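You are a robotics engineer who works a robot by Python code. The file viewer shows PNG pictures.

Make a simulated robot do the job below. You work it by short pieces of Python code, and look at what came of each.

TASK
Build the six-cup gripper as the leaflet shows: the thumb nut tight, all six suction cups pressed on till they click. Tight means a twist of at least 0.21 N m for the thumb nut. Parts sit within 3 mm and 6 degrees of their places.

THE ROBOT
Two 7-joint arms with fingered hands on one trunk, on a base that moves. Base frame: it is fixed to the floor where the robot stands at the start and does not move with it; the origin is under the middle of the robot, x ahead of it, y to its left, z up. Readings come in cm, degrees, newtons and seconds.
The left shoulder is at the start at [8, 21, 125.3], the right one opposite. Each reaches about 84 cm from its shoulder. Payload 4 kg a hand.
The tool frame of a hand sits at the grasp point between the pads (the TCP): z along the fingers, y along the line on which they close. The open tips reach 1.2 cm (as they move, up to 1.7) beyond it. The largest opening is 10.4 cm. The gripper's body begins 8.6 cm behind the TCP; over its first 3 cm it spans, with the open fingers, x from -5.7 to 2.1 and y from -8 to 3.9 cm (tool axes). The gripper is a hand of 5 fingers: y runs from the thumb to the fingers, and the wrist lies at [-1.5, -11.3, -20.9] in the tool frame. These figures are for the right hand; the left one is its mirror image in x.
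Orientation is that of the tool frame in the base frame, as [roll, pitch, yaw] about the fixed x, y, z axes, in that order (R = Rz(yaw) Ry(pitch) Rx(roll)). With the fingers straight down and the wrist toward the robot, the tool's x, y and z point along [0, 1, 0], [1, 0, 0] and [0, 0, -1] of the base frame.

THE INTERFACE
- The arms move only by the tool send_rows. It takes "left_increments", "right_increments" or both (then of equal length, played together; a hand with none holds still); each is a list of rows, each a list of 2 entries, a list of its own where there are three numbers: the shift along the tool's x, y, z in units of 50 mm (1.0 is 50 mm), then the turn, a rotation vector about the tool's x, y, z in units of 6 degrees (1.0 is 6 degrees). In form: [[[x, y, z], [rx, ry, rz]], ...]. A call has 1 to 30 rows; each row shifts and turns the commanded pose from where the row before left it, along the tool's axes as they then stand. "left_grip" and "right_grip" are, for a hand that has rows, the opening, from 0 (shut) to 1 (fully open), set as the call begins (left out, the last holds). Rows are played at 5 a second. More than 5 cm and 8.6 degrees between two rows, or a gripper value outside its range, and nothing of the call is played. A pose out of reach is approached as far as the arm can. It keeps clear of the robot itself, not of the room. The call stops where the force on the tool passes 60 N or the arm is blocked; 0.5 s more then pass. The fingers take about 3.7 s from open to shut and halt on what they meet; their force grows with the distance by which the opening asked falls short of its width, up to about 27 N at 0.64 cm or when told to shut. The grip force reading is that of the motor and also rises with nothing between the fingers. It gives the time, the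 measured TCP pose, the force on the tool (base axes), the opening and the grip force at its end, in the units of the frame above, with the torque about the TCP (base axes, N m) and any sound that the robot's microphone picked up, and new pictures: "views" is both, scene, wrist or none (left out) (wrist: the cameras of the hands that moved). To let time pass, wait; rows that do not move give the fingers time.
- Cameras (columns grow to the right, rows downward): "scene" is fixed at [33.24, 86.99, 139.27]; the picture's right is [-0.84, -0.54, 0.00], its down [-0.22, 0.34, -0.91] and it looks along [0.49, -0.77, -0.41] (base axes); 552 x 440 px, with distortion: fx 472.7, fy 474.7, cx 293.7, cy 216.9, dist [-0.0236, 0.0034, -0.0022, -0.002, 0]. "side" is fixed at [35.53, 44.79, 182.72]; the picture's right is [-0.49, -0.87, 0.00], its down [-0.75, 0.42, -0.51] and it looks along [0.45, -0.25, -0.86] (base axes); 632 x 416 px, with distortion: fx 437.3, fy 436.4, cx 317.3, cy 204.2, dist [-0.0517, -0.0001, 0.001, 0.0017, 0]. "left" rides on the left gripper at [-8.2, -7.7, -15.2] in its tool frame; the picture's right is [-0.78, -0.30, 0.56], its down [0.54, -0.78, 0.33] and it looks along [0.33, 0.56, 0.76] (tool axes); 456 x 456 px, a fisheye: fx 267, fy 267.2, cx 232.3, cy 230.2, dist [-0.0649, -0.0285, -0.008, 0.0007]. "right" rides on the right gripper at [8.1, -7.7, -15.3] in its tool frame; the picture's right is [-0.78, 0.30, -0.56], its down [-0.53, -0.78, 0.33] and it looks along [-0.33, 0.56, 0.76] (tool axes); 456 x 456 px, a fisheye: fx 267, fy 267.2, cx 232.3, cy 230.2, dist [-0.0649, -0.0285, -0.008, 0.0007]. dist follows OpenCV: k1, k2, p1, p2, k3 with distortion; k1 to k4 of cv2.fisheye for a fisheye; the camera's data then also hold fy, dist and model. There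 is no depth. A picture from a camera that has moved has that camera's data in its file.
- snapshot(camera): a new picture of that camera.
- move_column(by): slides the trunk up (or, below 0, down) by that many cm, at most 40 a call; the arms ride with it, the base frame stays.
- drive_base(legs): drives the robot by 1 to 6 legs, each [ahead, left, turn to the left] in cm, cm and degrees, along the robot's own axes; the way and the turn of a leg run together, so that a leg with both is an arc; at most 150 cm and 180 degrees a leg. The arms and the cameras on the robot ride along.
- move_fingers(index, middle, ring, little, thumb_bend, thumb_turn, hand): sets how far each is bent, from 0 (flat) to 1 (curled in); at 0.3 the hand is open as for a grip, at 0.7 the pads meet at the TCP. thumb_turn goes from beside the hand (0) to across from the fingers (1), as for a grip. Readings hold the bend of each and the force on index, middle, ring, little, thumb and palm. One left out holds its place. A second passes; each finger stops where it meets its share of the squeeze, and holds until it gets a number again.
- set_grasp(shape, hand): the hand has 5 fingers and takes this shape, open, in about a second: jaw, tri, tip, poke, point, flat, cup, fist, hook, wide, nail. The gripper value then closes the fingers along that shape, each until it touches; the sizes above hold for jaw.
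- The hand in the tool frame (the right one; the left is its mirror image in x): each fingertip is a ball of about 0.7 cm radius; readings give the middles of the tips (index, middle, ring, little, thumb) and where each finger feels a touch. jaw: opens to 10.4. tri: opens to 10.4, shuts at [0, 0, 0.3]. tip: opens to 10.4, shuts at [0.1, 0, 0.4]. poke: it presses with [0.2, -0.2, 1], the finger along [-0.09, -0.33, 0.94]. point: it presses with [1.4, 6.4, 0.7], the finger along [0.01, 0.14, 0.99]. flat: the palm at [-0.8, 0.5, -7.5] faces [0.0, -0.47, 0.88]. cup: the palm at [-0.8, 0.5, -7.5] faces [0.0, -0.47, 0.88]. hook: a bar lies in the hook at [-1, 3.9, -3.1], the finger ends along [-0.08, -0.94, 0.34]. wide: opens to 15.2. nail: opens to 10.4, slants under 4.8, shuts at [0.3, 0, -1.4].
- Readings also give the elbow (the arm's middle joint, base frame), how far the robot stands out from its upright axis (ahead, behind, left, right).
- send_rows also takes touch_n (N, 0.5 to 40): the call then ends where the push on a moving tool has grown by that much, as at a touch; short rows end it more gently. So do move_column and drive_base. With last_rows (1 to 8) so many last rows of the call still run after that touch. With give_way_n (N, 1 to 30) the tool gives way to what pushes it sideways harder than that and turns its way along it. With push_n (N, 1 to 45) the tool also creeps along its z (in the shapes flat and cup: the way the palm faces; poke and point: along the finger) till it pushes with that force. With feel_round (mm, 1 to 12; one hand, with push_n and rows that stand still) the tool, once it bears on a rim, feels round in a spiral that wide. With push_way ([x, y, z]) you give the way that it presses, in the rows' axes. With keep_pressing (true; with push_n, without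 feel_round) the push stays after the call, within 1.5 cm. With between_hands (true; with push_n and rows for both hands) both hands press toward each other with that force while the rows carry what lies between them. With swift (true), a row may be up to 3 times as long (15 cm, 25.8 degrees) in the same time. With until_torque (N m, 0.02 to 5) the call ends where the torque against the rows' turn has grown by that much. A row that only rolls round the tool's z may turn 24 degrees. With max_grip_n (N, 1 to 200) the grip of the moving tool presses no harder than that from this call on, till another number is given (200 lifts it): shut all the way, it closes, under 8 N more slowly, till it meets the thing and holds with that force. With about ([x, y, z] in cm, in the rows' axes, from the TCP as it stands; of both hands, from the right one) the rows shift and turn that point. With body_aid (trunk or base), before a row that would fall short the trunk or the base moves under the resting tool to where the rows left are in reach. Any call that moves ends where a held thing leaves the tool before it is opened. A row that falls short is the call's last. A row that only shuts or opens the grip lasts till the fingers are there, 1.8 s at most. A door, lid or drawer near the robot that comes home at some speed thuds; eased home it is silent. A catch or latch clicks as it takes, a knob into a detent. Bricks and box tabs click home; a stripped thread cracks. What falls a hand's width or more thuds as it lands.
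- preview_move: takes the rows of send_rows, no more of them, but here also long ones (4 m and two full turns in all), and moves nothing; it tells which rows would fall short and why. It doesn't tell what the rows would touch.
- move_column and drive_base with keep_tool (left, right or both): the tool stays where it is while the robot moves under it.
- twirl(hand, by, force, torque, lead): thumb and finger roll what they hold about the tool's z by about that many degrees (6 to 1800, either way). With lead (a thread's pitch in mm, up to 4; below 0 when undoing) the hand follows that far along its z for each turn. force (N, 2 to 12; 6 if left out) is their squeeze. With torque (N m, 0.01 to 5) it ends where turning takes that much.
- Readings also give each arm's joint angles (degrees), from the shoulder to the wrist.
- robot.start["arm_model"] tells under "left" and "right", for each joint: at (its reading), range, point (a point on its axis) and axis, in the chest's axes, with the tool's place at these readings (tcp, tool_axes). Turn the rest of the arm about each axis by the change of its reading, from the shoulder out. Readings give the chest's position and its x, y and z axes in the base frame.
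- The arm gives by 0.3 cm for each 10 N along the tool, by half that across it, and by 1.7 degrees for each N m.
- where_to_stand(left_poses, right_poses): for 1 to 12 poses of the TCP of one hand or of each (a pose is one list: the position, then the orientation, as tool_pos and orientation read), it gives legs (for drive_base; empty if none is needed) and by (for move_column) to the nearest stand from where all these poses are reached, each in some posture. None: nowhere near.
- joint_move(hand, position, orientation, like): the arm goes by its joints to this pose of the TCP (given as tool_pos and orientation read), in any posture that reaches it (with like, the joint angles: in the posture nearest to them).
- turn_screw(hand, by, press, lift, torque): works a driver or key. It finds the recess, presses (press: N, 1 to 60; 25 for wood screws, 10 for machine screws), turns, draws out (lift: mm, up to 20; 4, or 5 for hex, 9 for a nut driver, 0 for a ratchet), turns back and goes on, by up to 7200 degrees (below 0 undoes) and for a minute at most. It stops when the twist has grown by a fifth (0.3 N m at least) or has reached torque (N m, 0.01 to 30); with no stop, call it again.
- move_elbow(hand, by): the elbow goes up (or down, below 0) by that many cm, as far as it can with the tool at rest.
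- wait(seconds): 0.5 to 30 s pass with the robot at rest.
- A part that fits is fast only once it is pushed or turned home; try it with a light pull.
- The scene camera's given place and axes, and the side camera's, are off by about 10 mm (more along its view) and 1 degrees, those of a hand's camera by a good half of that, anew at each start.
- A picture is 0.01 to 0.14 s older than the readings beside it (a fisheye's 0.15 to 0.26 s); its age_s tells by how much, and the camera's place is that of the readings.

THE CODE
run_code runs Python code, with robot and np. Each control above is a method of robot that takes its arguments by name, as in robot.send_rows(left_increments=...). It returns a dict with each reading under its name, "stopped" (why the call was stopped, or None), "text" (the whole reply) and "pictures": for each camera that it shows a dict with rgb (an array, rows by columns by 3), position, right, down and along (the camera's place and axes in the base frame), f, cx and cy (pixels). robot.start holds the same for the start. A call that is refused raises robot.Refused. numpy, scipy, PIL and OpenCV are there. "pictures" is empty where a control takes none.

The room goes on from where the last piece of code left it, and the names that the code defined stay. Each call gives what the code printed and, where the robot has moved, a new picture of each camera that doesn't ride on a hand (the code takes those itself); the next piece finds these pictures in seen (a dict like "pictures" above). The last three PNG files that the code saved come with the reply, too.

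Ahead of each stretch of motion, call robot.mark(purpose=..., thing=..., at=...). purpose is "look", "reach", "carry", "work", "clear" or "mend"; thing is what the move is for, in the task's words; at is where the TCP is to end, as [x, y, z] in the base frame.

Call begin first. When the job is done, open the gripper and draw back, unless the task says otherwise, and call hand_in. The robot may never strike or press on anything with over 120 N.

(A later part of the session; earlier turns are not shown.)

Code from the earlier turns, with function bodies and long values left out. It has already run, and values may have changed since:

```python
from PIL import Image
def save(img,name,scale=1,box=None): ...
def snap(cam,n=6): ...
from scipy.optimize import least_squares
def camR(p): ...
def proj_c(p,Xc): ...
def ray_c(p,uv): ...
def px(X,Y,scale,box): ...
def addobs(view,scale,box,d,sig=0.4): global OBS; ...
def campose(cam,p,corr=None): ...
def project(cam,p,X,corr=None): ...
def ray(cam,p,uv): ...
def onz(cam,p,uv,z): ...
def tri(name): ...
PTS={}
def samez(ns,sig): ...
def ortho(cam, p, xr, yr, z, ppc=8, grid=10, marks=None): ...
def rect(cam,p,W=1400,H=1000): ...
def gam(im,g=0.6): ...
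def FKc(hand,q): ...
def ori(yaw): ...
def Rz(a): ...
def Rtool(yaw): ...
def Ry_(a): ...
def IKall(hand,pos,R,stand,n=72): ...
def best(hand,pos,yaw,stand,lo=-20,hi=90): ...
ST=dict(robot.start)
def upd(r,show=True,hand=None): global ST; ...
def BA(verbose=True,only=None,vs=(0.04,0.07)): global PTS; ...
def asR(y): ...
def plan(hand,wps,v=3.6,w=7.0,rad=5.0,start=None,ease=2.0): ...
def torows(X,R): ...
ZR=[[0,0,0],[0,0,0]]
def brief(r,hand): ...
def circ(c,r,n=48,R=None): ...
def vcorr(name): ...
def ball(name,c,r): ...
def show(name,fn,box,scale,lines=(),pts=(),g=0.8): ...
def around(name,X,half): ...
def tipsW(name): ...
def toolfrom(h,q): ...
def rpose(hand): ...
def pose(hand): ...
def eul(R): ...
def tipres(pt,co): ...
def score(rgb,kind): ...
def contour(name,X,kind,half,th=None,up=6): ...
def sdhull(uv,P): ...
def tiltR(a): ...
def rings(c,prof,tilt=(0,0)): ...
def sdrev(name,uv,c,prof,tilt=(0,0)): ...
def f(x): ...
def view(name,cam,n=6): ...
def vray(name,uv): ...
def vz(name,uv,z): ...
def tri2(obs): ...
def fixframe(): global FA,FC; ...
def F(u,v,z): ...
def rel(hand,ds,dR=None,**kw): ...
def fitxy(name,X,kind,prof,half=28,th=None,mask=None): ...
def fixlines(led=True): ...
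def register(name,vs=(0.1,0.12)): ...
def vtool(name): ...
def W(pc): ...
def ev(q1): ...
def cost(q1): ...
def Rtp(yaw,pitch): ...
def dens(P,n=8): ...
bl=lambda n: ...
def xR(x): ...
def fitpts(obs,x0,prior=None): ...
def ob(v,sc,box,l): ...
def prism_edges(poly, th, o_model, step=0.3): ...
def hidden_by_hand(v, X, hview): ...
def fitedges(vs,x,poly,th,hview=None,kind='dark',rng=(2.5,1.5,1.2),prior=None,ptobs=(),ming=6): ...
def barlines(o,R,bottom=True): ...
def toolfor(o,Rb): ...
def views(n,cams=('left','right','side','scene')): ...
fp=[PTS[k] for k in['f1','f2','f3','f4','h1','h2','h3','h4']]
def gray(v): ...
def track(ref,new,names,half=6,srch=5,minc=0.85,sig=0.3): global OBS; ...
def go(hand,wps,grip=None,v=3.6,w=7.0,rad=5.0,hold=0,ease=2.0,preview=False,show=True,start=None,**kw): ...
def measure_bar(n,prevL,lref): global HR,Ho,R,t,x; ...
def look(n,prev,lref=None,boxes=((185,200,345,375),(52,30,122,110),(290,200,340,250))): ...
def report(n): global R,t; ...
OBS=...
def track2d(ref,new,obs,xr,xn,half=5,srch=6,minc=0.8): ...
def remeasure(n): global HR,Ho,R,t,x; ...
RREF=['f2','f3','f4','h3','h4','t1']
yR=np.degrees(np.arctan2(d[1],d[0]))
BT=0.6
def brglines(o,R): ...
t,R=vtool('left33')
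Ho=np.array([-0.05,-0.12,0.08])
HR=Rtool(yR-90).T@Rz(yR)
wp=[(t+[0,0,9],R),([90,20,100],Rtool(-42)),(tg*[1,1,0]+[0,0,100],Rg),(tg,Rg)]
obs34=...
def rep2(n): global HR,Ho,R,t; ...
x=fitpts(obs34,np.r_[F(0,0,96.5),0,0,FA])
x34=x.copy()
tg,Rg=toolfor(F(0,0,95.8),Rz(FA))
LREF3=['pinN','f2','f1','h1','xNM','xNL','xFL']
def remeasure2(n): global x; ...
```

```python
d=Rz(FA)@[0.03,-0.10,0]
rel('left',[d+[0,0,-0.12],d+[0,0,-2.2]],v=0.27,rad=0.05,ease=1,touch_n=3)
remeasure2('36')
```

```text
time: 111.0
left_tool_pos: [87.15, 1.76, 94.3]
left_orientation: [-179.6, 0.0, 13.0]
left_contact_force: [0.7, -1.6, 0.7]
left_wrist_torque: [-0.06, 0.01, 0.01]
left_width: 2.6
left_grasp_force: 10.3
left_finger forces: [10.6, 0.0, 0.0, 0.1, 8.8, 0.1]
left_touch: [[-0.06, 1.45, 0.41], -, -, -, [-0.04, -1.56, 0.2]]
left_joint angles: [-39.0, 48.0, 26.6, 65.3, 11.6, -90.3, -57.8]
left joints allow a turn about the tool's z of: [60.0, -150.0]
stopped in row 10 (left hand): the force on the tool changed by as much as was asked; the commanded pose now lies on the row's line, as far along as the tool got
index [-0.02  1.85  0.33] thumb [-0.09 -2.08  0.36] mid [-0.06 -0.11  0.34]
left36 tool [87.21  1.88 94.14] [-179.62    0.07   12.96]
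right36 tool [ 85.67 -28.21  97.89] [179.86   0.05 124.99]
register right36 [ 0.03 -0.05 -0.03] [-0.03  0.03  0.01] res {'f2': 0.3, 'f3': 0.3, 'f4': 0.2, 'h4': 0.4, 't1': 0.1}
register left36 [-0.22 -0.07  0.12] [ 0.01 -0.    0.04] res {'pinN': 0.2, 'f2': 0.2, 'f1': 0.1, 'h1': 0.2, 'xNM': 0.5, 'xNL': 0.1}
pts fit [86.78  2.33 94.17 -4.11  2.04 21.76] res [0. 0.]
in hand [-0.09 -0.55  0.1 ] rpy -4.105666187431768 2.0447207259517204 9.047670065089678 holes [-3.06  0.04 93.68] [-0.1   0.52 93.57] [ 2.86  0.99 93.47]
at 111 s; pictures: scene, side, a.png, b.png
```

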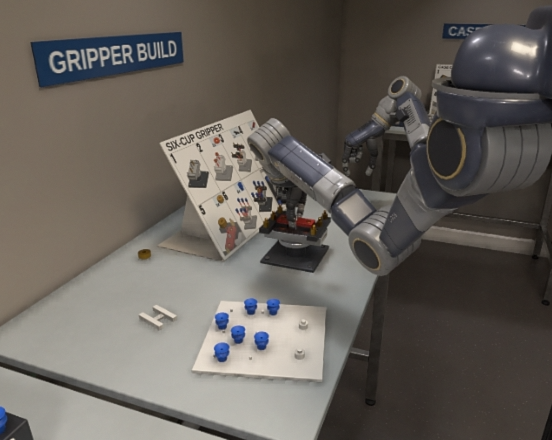

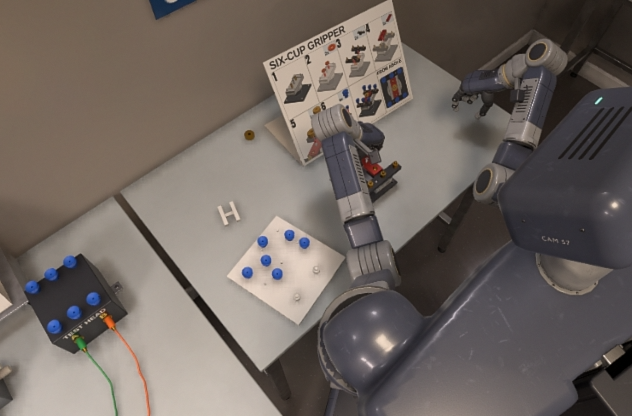

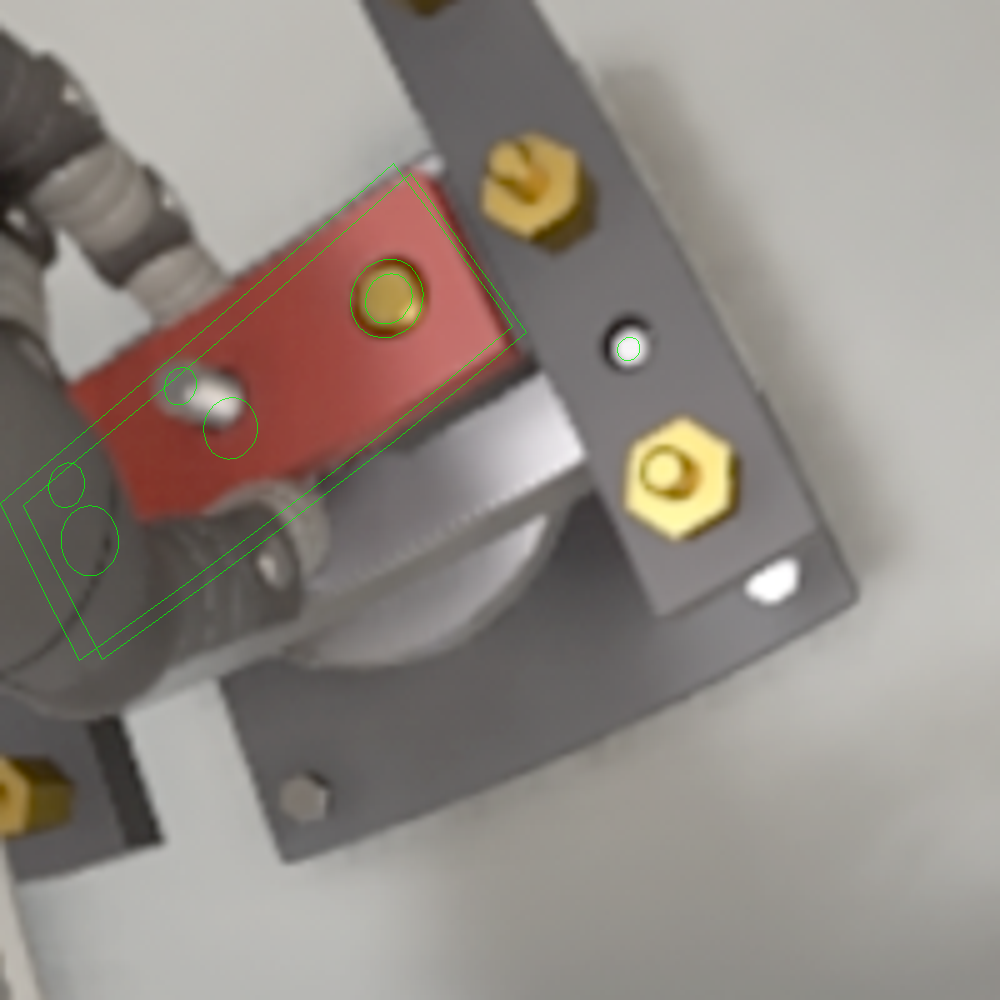

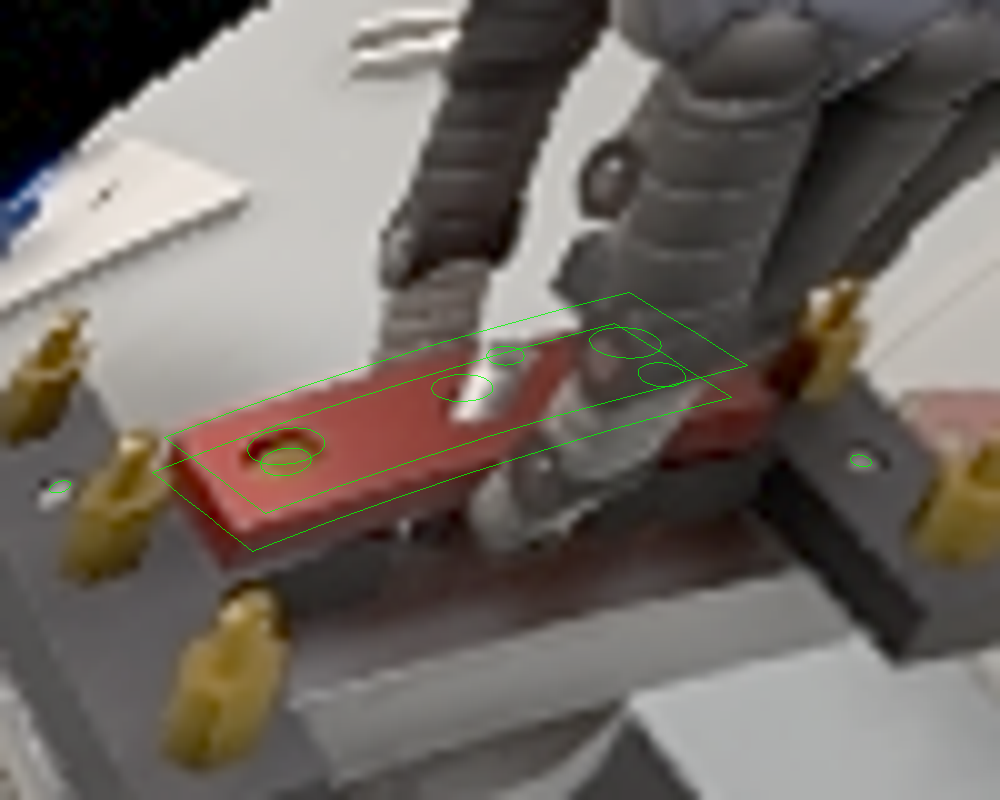

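```python
robot.mark(purpose='clear',thing='red bridge',at=[87,2,100])
go('left',[],grip=0.42,hold=1,show=False); print(ST['left_width'],ST['left_finger forces'])
views('37',('left','right','side')); track('right13','right37',RREF); register('right37')
show('right37','a.png',(65,15,165,95),10,brglines(F(0,0,93.95),Rz(FA)),g=0.6)
vs=['scene0','side37','right0','left1','right1','left2','left3']
CT={v:contour(v,PTS['nut']-[0,0,.6],'brass',17 if v in('left3','right1') else 11) for v in vs}
s=least_squares(lambda x:np.concatenate([sdrev(v,c,x[:3],[(x[3],-x[4]),(x[3],0)])-0.2 for v,c in CT.items()]),np.r_[PTS['nut'],1.4,1.3],loss='soft_l1',f_scale=0.3); print('nut',s.x,np.std(s.fun),PTS['nut'])
NUT=[(s.x[3],-s.x[4]),(s.x[3],0)]; oN=s.x[:3].copy()
Wd=Image.new('RGB',(1200,400))
for i,v in enumerate(['left3','right1','scene0']): Wd.paste(show(v,None,around(v,oN-[0,0,.6],20),10,rings(oN,NUT),g=0.6),(400*i,0))
Wd.save('b.png')
print('table back edge',vz('left3',[px(440,200,2,(0,0)),px(365,380,2,(0,0)),px(505,55,2,(0,0))],84.8))
print(ST['robot x, y, heading'],ST['chest position'])
```

```text
4.34 [0.0, 0.1, 0.0, 0.0, 0.0, 0.1]
left37 tool [87.28  1.81 94.05] [-179.52    0.05   13.02]
right37 tool [ 85.67 -28.19  97.88] [179.87   0.05 125.  ]
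register right37 [ 0.02 -0.03 -0.01] [-0.02  0.02 -0.01] res {'f2': 0.3, 'f3': 0.2, 'f4': 0.2, 'h4': 0.3, 't1': 0.1}
nut [116.15  22.16  86.27   1.33   1.07] 0.29237793041367627 [116.07  22.21  86.42]
table back edge [[126.43  14.87  84.8 ]
 [123.13  31.71  84.8 ]
 [133.74 -13.3   84.8 ]]
[34.46, 12.14, -0.4] [35.15, 12.09, 125.23]
at 112 s; pictures: scene, side, a.png, b.png
```

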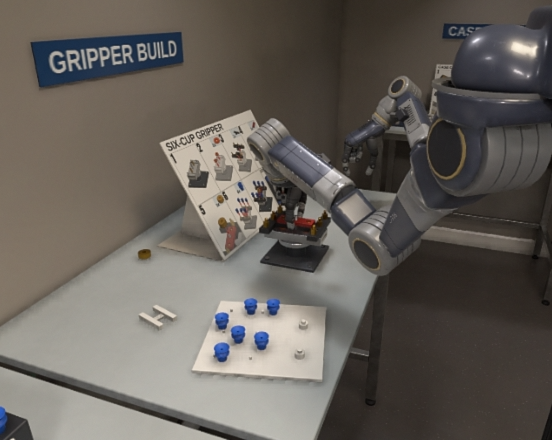

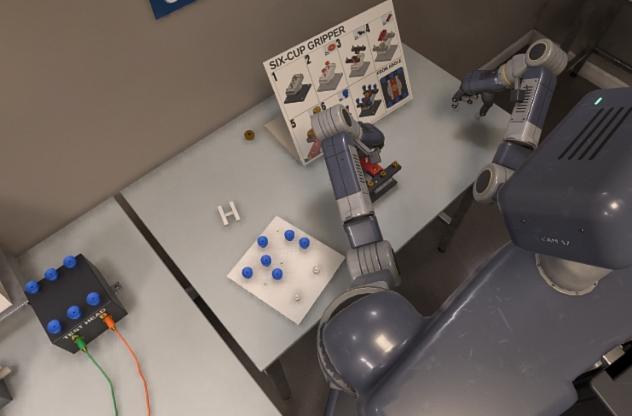

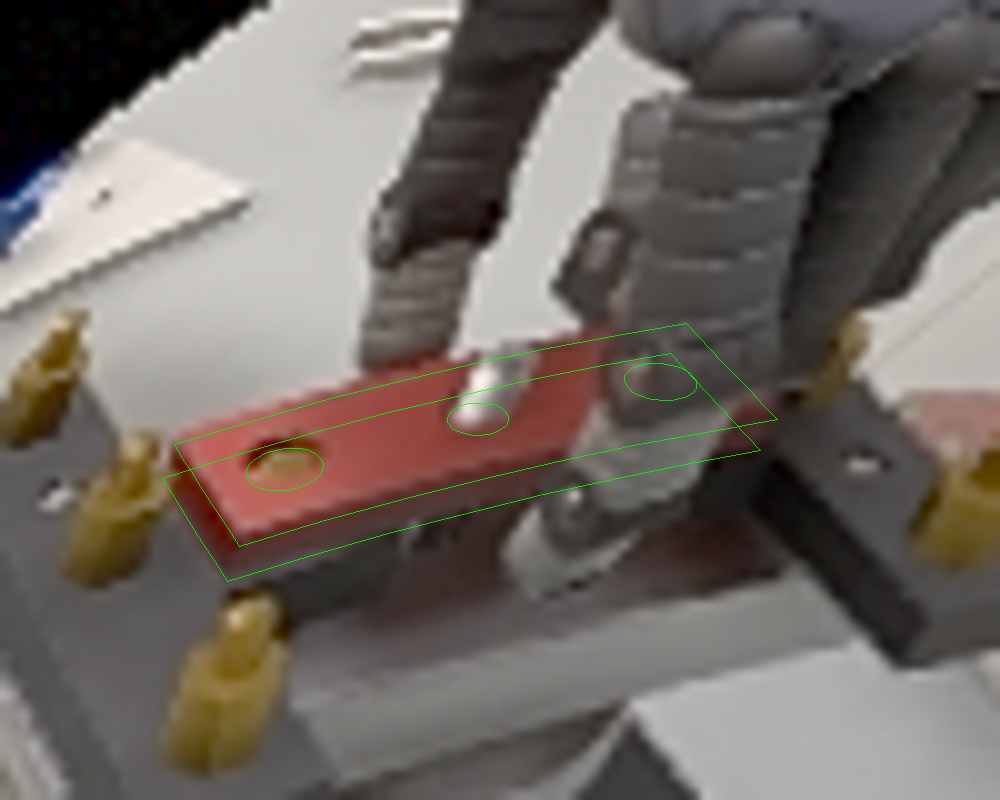

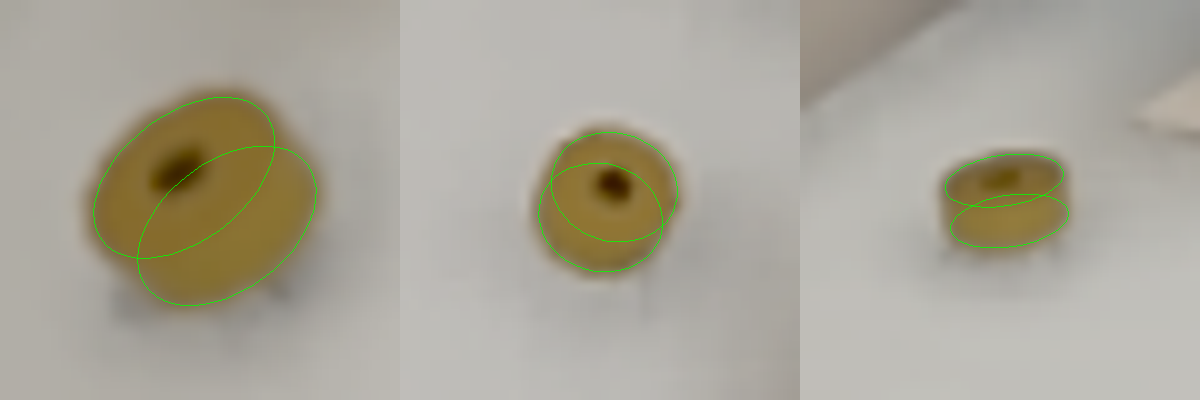

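```python
oN=np.array([116.12,22.18,86.35]); NUT=[(1.37,-1.2),(1.37,0)]
t,R=pose('left')
robot.mark(purpose='reach',thing='thumb nut',at=[116.1,22.2,86.2])
wp=[(t*[1,1,0]+[0,0,101],R),([93,24,98],-55),([102.5,26.5,93.5],-45)]
go('left',wp,rad=5,ease=3)
views('38',('right','scene','side')); track('right13','right38',RREF); register('right38')
show('right38','a.png',(42,18,182,118),8,brglines(F(0,0,93.95),Rz(FA)),g=0.6)
r=upd(robot.drive_base(legs=[[13,0,0]]),False); brief(r,'left'); print(ST['robot x, y, heading'],ST['right_tool_pos'])
go('left',[([116.12,22.18,92],-45),([116.12,22.18,86.2],-45)],preview=True)
```

```text
time: 116.4
left_tool_pos: [102.22, 26.45, 93.58]
left_orientation: [-179.9, 0.0, 44.8]
left_contact_force: [0.2, -0.2, -0.2]
left_wrist_torque: [0.02, 0.0, -0.01]
left_width: 4.36
left_grasp_force: 0.1
left_finger forces: [0.0, 0.0, 0.0, 0.1, 0.1, 0.0]
left_joint angles: [-9.4, 57.4, 31.2, 48.1, 5.2, -80.1, -58.5]
left joints allow a turn about the tool's z of: [30.0, -120.0]
index [-0.05  2.9   0.38] thumb [-0.05 -2.91  0.1 ] mid [-0.05 -0.01  0.24]
right38 tool [ 85.67 -28.17  97.89] [179.88   0.06 124.99]
register right38 [ 0.01 -0.02 -0.02] [-0.01  0.03  0.01] res {'f2': 0.3, 'f3': 0.3, 'f4': 0.1, 'h4': 0.3}
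time: 118.4
left_tool_pos: [115.06, 26.76, 93.67]
left_orientation: [-179.7, 0.1, 45.2]
left_contact_force: [-0.4, 0.0, 0.3]
left_wrist_torque: [0.0, 0.02, 0.0]
left_width: 4.36
left_grasp_force: 0.1
left_finger forces: [0.0, 0.1, 0.0, 0.0, 0.1, 0.0]
left_joint angles: [-9.3, 57.6, 31.1, 47.8, 5.1, -80.2, -58.4]
index [-0.05  2.9   0.38] thumb [-0.05 -2.91  0.1 ] mid [-0.05 -0.01  0.24]
[47.73, 12.01, -0.1] [98.71, -28.24, 98.06]
5 rows; every row is in reach
at 118 s; pictures: scene, side, a.png
```

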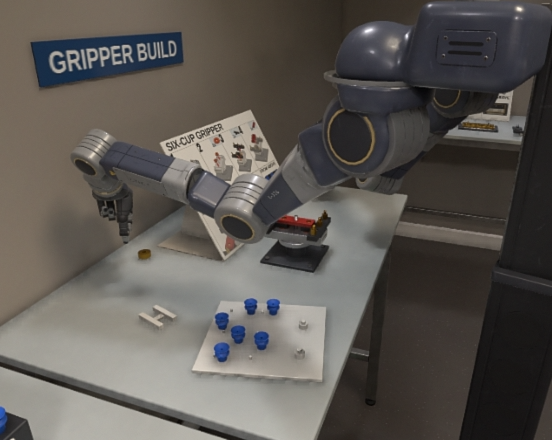

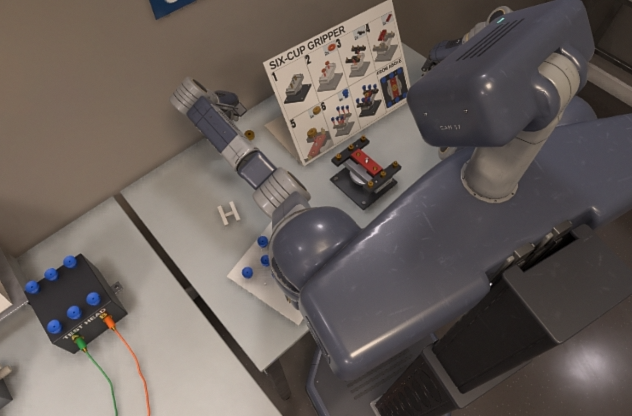

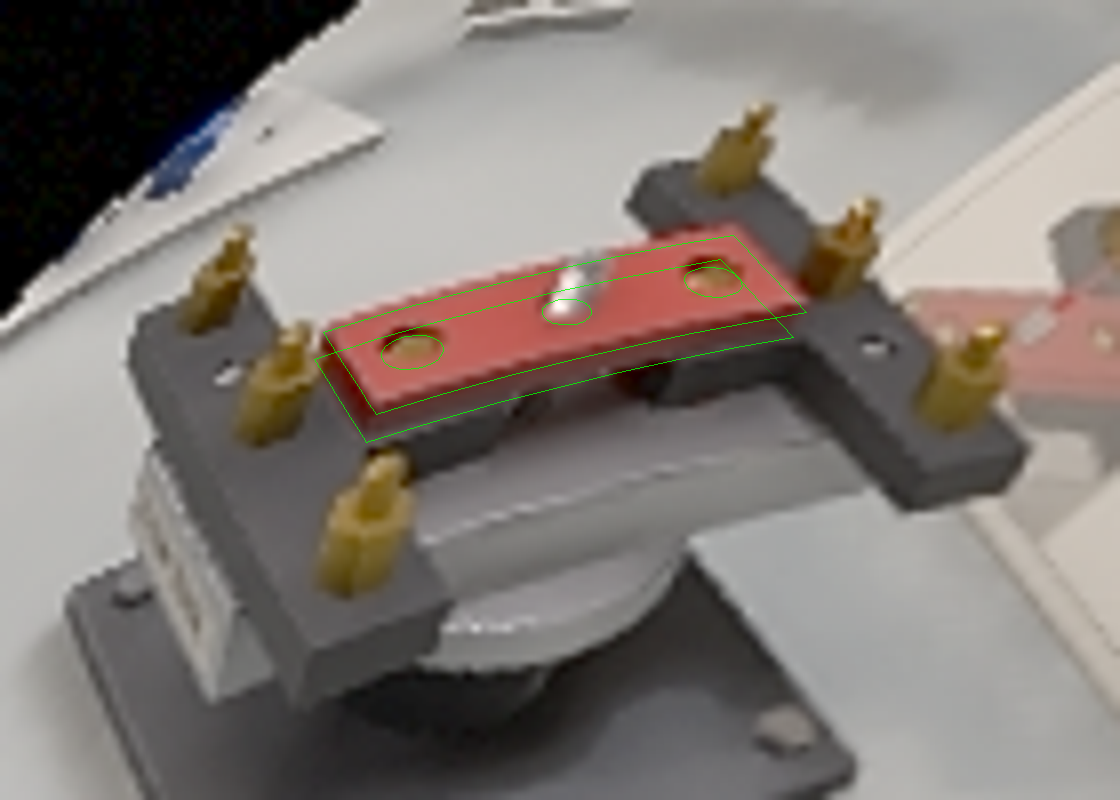

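```python
views('39',('left',))
X=fitxy('left39',oN,'brass',NUT,half=30)
show('left39','a.png',(120,60,456,400),3,rings(oN,NUT),[PTS['L5'],PTS['L4']],g=0.6)
show('left39','b.png',around('left39',oN-[0,0,.6],30),12,g=0.6); print(around('left39',oN-[0,0,.6],30))
```

```text
left39 tool [115.    26.77  93.72] [-179.81    0.15   45.14]
fit [116.18  22.19   0.07] mad 0.21601656618269444
(255, 218, 315, 278)
at 118 s; pictures: a.png, b.png
```

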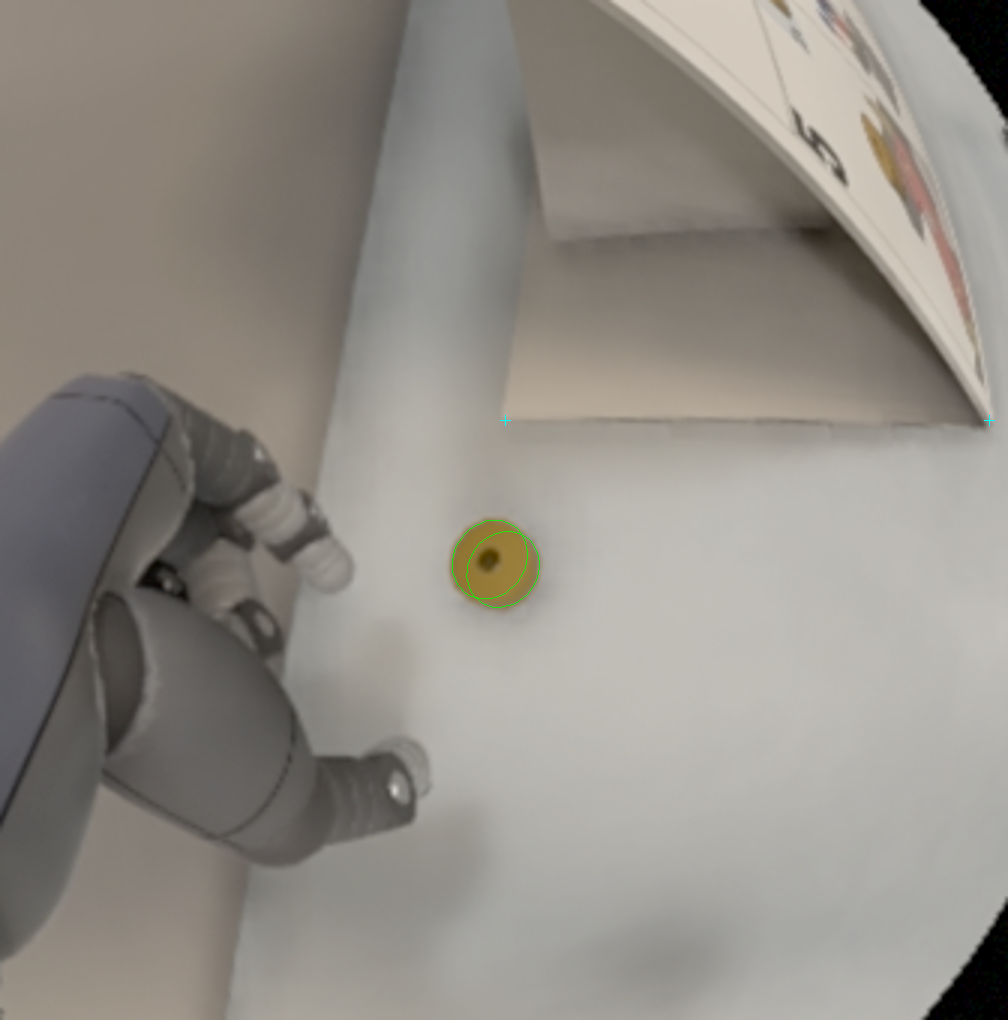

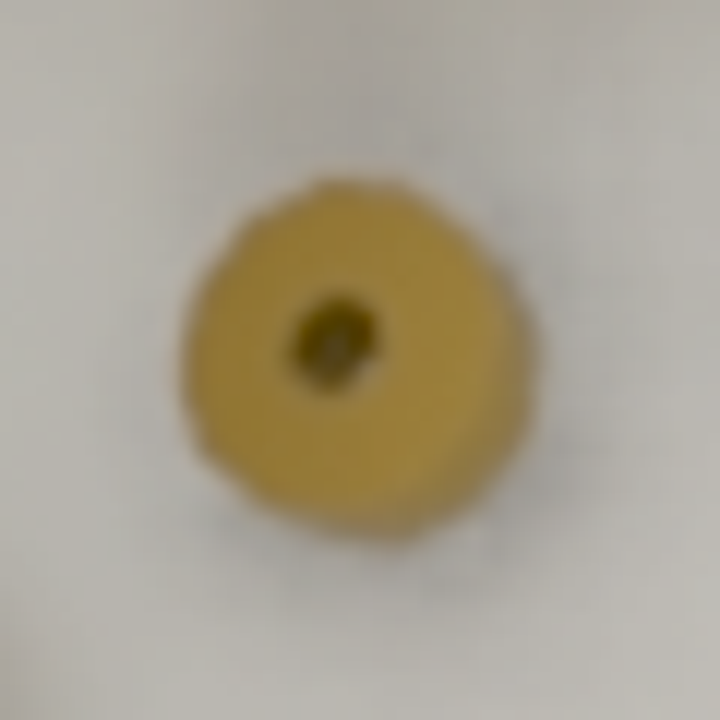

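```python
oN=X.copy(); Rg=Rtool(-45); tg=oN-Rg@[-0.04,-0.08,0]
go('left',[(tg*[1,1,0]+[0,0,90.5],Rg),(tg*[1,1,0]+[0,0,88.0],Rg)],v=1.6,rad=2,ease=2)
views('40',('left','scene'))
X=fitxy('left40',oN,'brass',NUT,half=32)
show('left40','a.png',(170,200,320,350),6,rings(X,NUT),[PTS['L5']],g=0.6)
```

```text
time: 120.4
left_tool_pos: [116.39, 21.93, 88.05]
left_orientation: [-179.7, 0.1, 44.9]
left_contact_force: [0.5, -0.5, -0.1]
left_wrist_torque: [0.01, -0.01, 0.01]
left_width: 4.36
left_grasp_force: 0.0
left_finger forces: [0.0, 0.1, 0.0, 0.1, 0.0, 0.0]
left_joint angles: [-11.2, 57.6, 30.3, 35.6, 5.2, -67.1, -57.2]
left joints allow a turn about the tool's z of: [20.0, -100.0]
index [-0.05  2.9   0.38] thumb [-0.05 -2.91  0.1 ] mid [-0.05 -0.01  0.24]
left40 tool [116.36  22.31  88.07] [-179.84    0.13   45.21]
fit [116.15  22.31   0.28] mad 0.21770616455506947
at 120 s; pictures: scene, side, a.png
```

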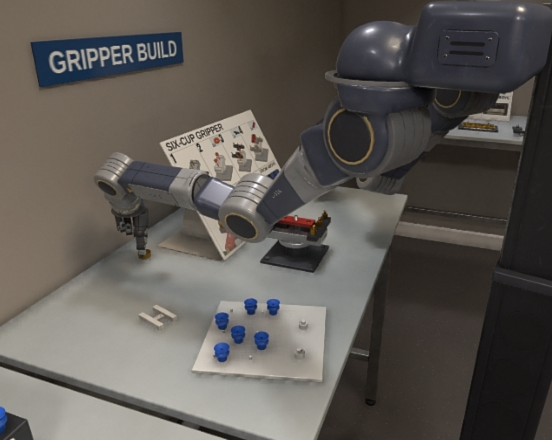

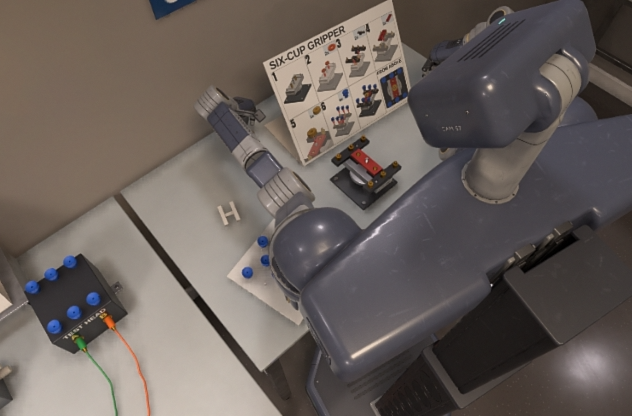

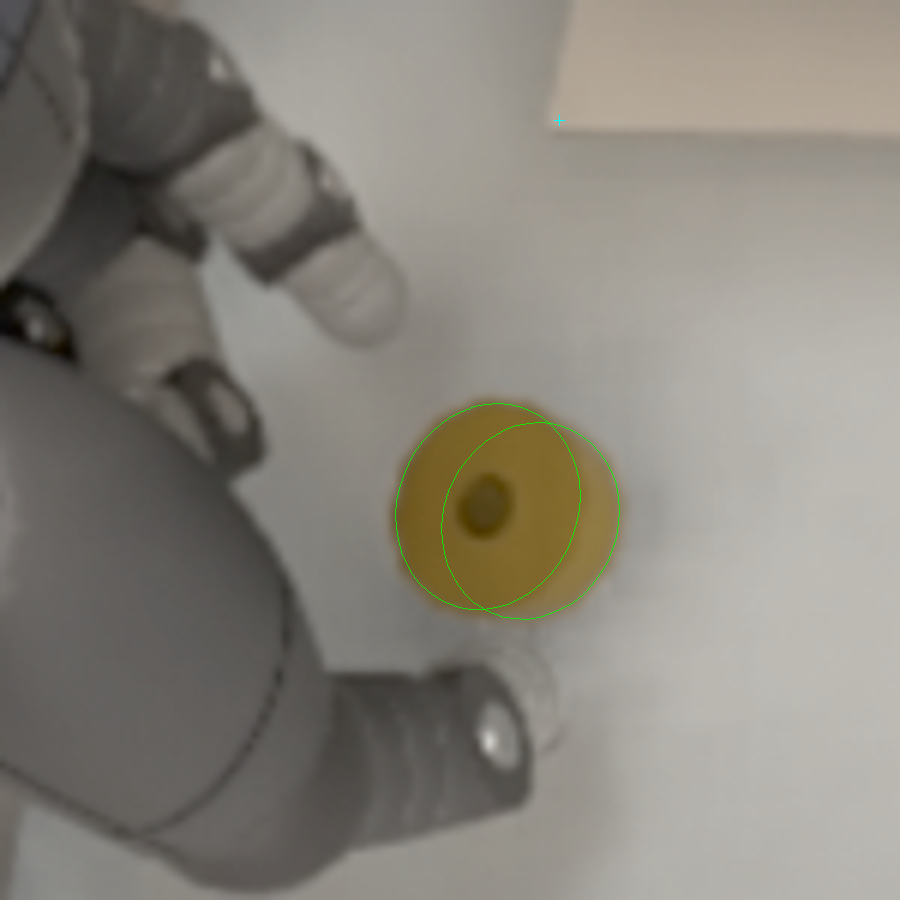

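```python
view('left41','left')
show('left41','/tmp/a.png',(0,0,456,456),2,lines=rings(X,NUT))
show('left41','/tmp/b.png',around('left41',X,70),6,lines=rings(X,NUT),pts=list(tipsW('left41')[[0,4]]))
```

```text
left41 tool [116.36  22.31  88.07] [-179.84    0.13   45.21]
at 120 s; pictures: a.png, b.png
```

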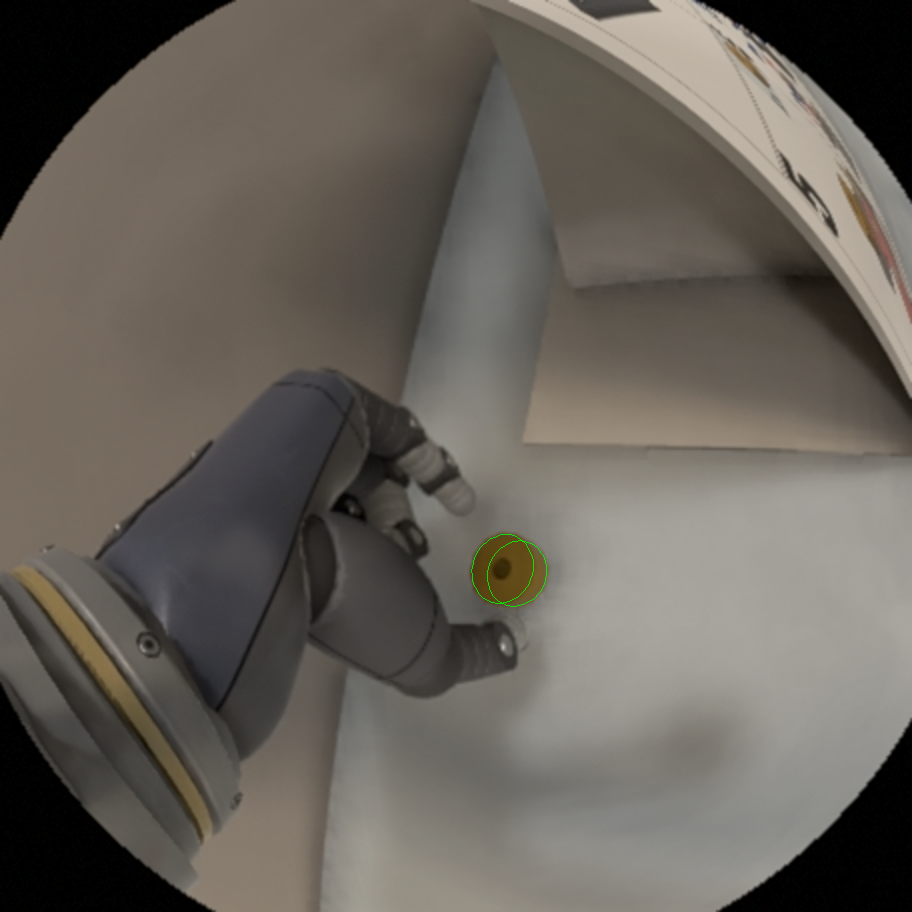

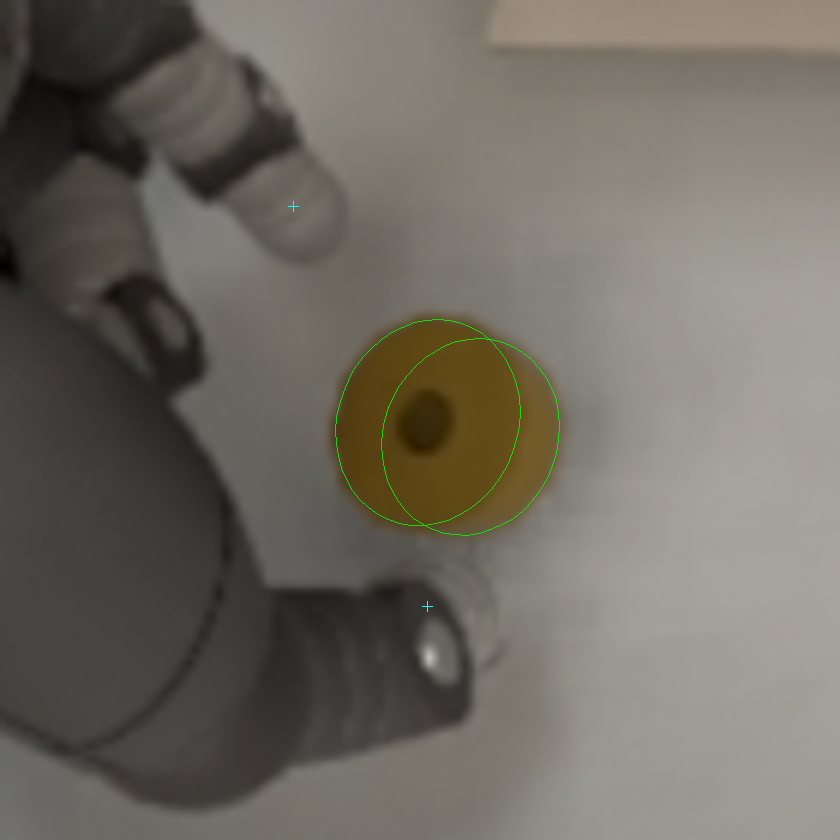

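```python
tg=X-Rtool(-45)@np.array([-0.04,-0.08,0]); tg[2]=86.25
robot.mark(purpose='reach',thing='thumb nut',at=tg.round(1).tolist())
r=go('left',[(tg,-45)],v=0.6,touch_n=3)
view('left42','left')
X2=fitxy('left42',X,'brass',NUT,half=36)
t,R=vtool('left42'); print('nut in tool',R.T@(X2-t))
show('left42','/tmp/b.png',around('left42',X,70),6,lines=rings(X2,NUT),pts=list(tipsW('left42')[[0,4]]))
```

```text
time: 122.0
left_tool_pos: [116.28, 21.9, 86.4]
left_orientation: [179.6, -0.3, 45.0]
left_contact_force: [-0.3, 0.0, 1.0]
left_wrist_torque: [-0.07, -0.05, 0.01]
left_width: 4.36
left_grasp_force: 0.0
left_finger forces: [1.7, 0.0, 0.1, 0.0, 0.0, 0.0]
left_touch: [[-0.41, 3.05, 1.24], -, -, -, -]
left_joint angles: [-11.1, 56.1, 30.5, 34.3, 6.3, -64.1, -58.8]
left joints allow a turn about the tool's z of: [20.0, -100.0]
index [-0.05  2.9   0.38] thumb [-0.05 -2.91  0.1 ] mid [-0.05 -0.01  0.24]
left42 tool [116.3   22.04  86.31] [179.55  -0.22  45.1 ]
fit [116.34  22.22   0.41] mad 0.20180149738211683
nut in tool [ 0.16 -0.1  -0.04]
at 122 s; pictures: scene, side, b.png
```

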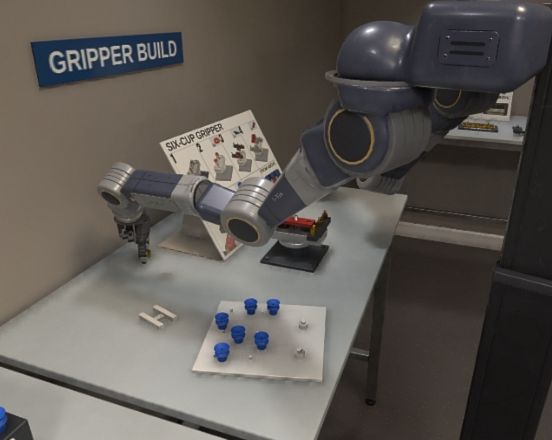

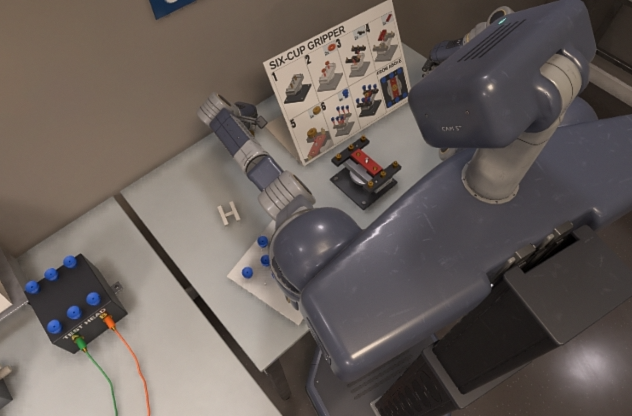

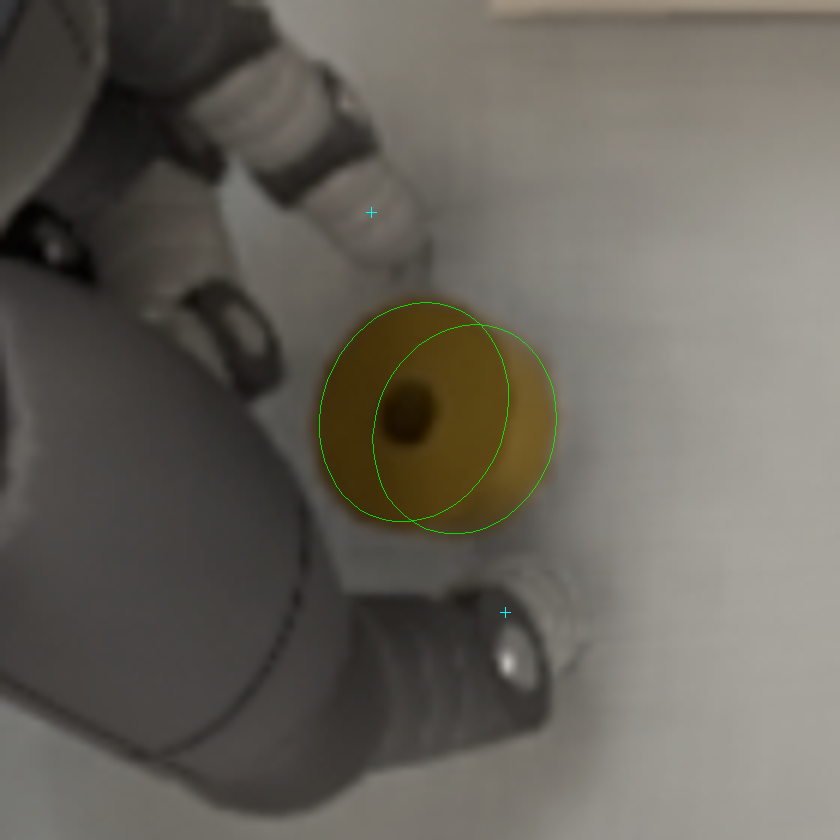

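```python
r=upd(robot.send_rows(left_increments=[[[0.22/5,0,-0.08/5],[0,0,0]]]+[ZR]*5,left_grip=0.0,max_grip_n=10),False); brief(r,'left')
view('left43','left')
t,R=vtool('left43')
X3=fitxy('left43',t+R@np.array([0,0,0.08]),'brass',NUT,half=36)
print('nut in tool',R.T@(X3-t))
show('left43','/tmp/b.png',around('left43',X,70),6,lines=rings(X3,NUT),pts=list(tipsW('left43')[[0,4]]))
```

```text
time: 123.7
left_tool_pos: [116.31, 22.22, 86.11]
left_orientation: [179.8, -0.2, 44.5]
left_contact_force: [-0.5, -0.1, 1.5]
left_mean force: [-0.03, -0.16, 2.91]
left_wrist_torque: [0.01, 0.04, 0.01]
left_width: 2.31
left_grasp_force: 10.1
left_finger forces: [10.3, 0.0, 0.2, 0.0, 11.1, 0.0]
left_touch: [[-0.11, 1.27, 0.51], -, -, -, [0.14, -1.81, 0.31]]
left_joint angles: [-10.5, 56.8, 30.4, 33.1, 6.3, -64.1, -59.4]
left joints allow a turn about the tool's z of: [20.0, -100.0]
index [-0.02  1.7   0.42] thumb [ 0.   -2.23  0.3 ] mid [-0.01 -0.27  0.36]
left43 tool [116.37  22.22  86.11] [179.81  -0.16  44.74]
fit [116.27  22.2    0.42] mad 0.3085884215502972
nut in tool [-0.08 -0.06  0.08]
at 124 s; pictures: scene, side, b.png
```

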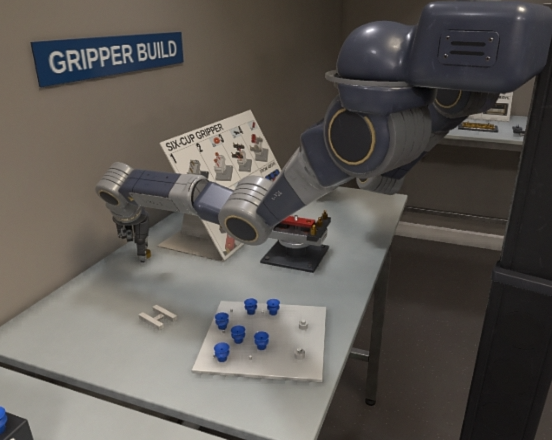

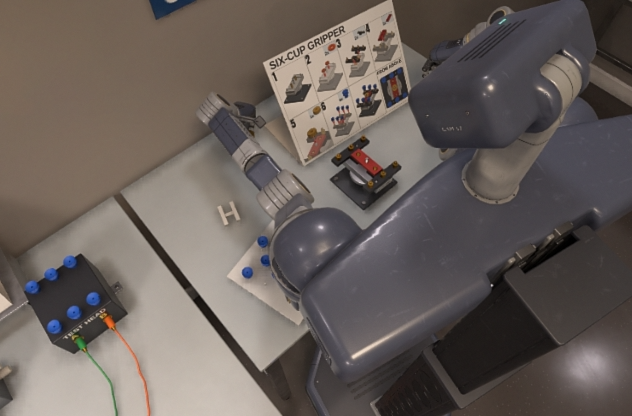

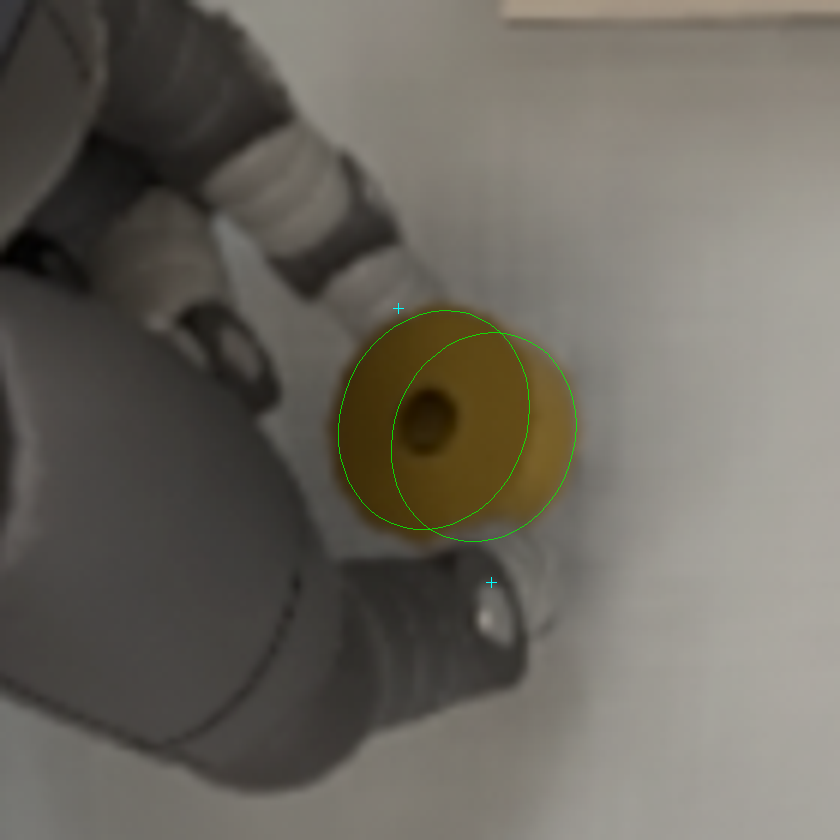

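```python
robot.mark(purpose='carry',thing='thumb nut',at=F(0,0,96.3).round(1).tolist())
t,R=pose('left')
r=go('left',[(t+[0,0,3.0],-45),((114.0,26.0,95.0),-48)],v=2.2,rad=2.5)
r=upd(robot.drive_base(legs=[[-13,0,0]]),False); brief(r,'left'); print(ST['robot x, y, heading'])
views('44')
t,R=vtool('left44')
X3=fitxy('left44',t+R@np.array([0,0,0.08]),'brass',NUT,half=36)
print('nut in tool',R.T@(X3-t))
show('left44','/tmp/b.png',around('left44',X3,70),6,lines=rings(X3,NUT),pts=list(tipsW('left44')[[0,4]]))
show('right44','/tmp/a.png',(42,18,182,118),7,pts=[F(0,0,95.08)])
```

```text
time: 125.4
left_tool_pos: [114.03, 26.11, 95.05]
left_orientation: [-180.0, -0.3, 42.0]
left_contact_force: [0.6, 0.1, -0.1]
left_wrist_torque: [0.01, -0.02, 0.03]
left_width: 2.3
left_grasp_force: 9.7
left_finger forces: [9.3, 0.0, 0.1, 0.0, 9.3, 0.0]
left_touch: [[-0.14, 1.24, 0.36], -, -, -, [0.23, -1.6, 0.31]]
left_joint angles: [-9.7, 56.8, 29.2, 51.6, 7.2, -84.3, -59.2]
left joints allow a turn about the tool's z of: [30.0, -130.0]
index [-0.02  1.7   0.42] thumb [ 0.11 -2.15  0.3 ] mid [ 0.04 -0.22  0.36]
time: 127.3
left_tool_pos: [101.01, 26.23, 95.0]
left_orientation: [180.0, -0.1, 42.0]
left_contact_force: [0.4, 0.8, -0.7]
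left_wrist_torque: [0.0, 0.01, 0.02]
left_width: 2.3
left_grasp_force: 9.7
left_finger forces: [9.2, 0.0, 0.0, 0.0, 9.2, 0.0]
left_touch: [[-0.1, 1.26, 0.44], -, -, -, [0.08, -1.62, 0.31]]
left_joint angles: [-9.6, 57.0, 29.2, 51.2, 7.2, -84.2, -59.2]
index [-0.02  1.7   0.42] thumb [-0.01 -2.08  0.34] mid [-0.01 -0.19  0.38]
[34.57, 12.05, 0.0]
left44 tool [101.03  26.19  94.89] [-179.95    0.     42.2 ]
right44 tool [ 85.79 -27.95  97.86] [179.93   0.07 125.28]
fit [100.89  26.12   0.21] mad 0.2718354456911172
nut in tool [-0.15 -0.04  0.08]
at 127 s; pictures: scene, side, b.png, a.png
```

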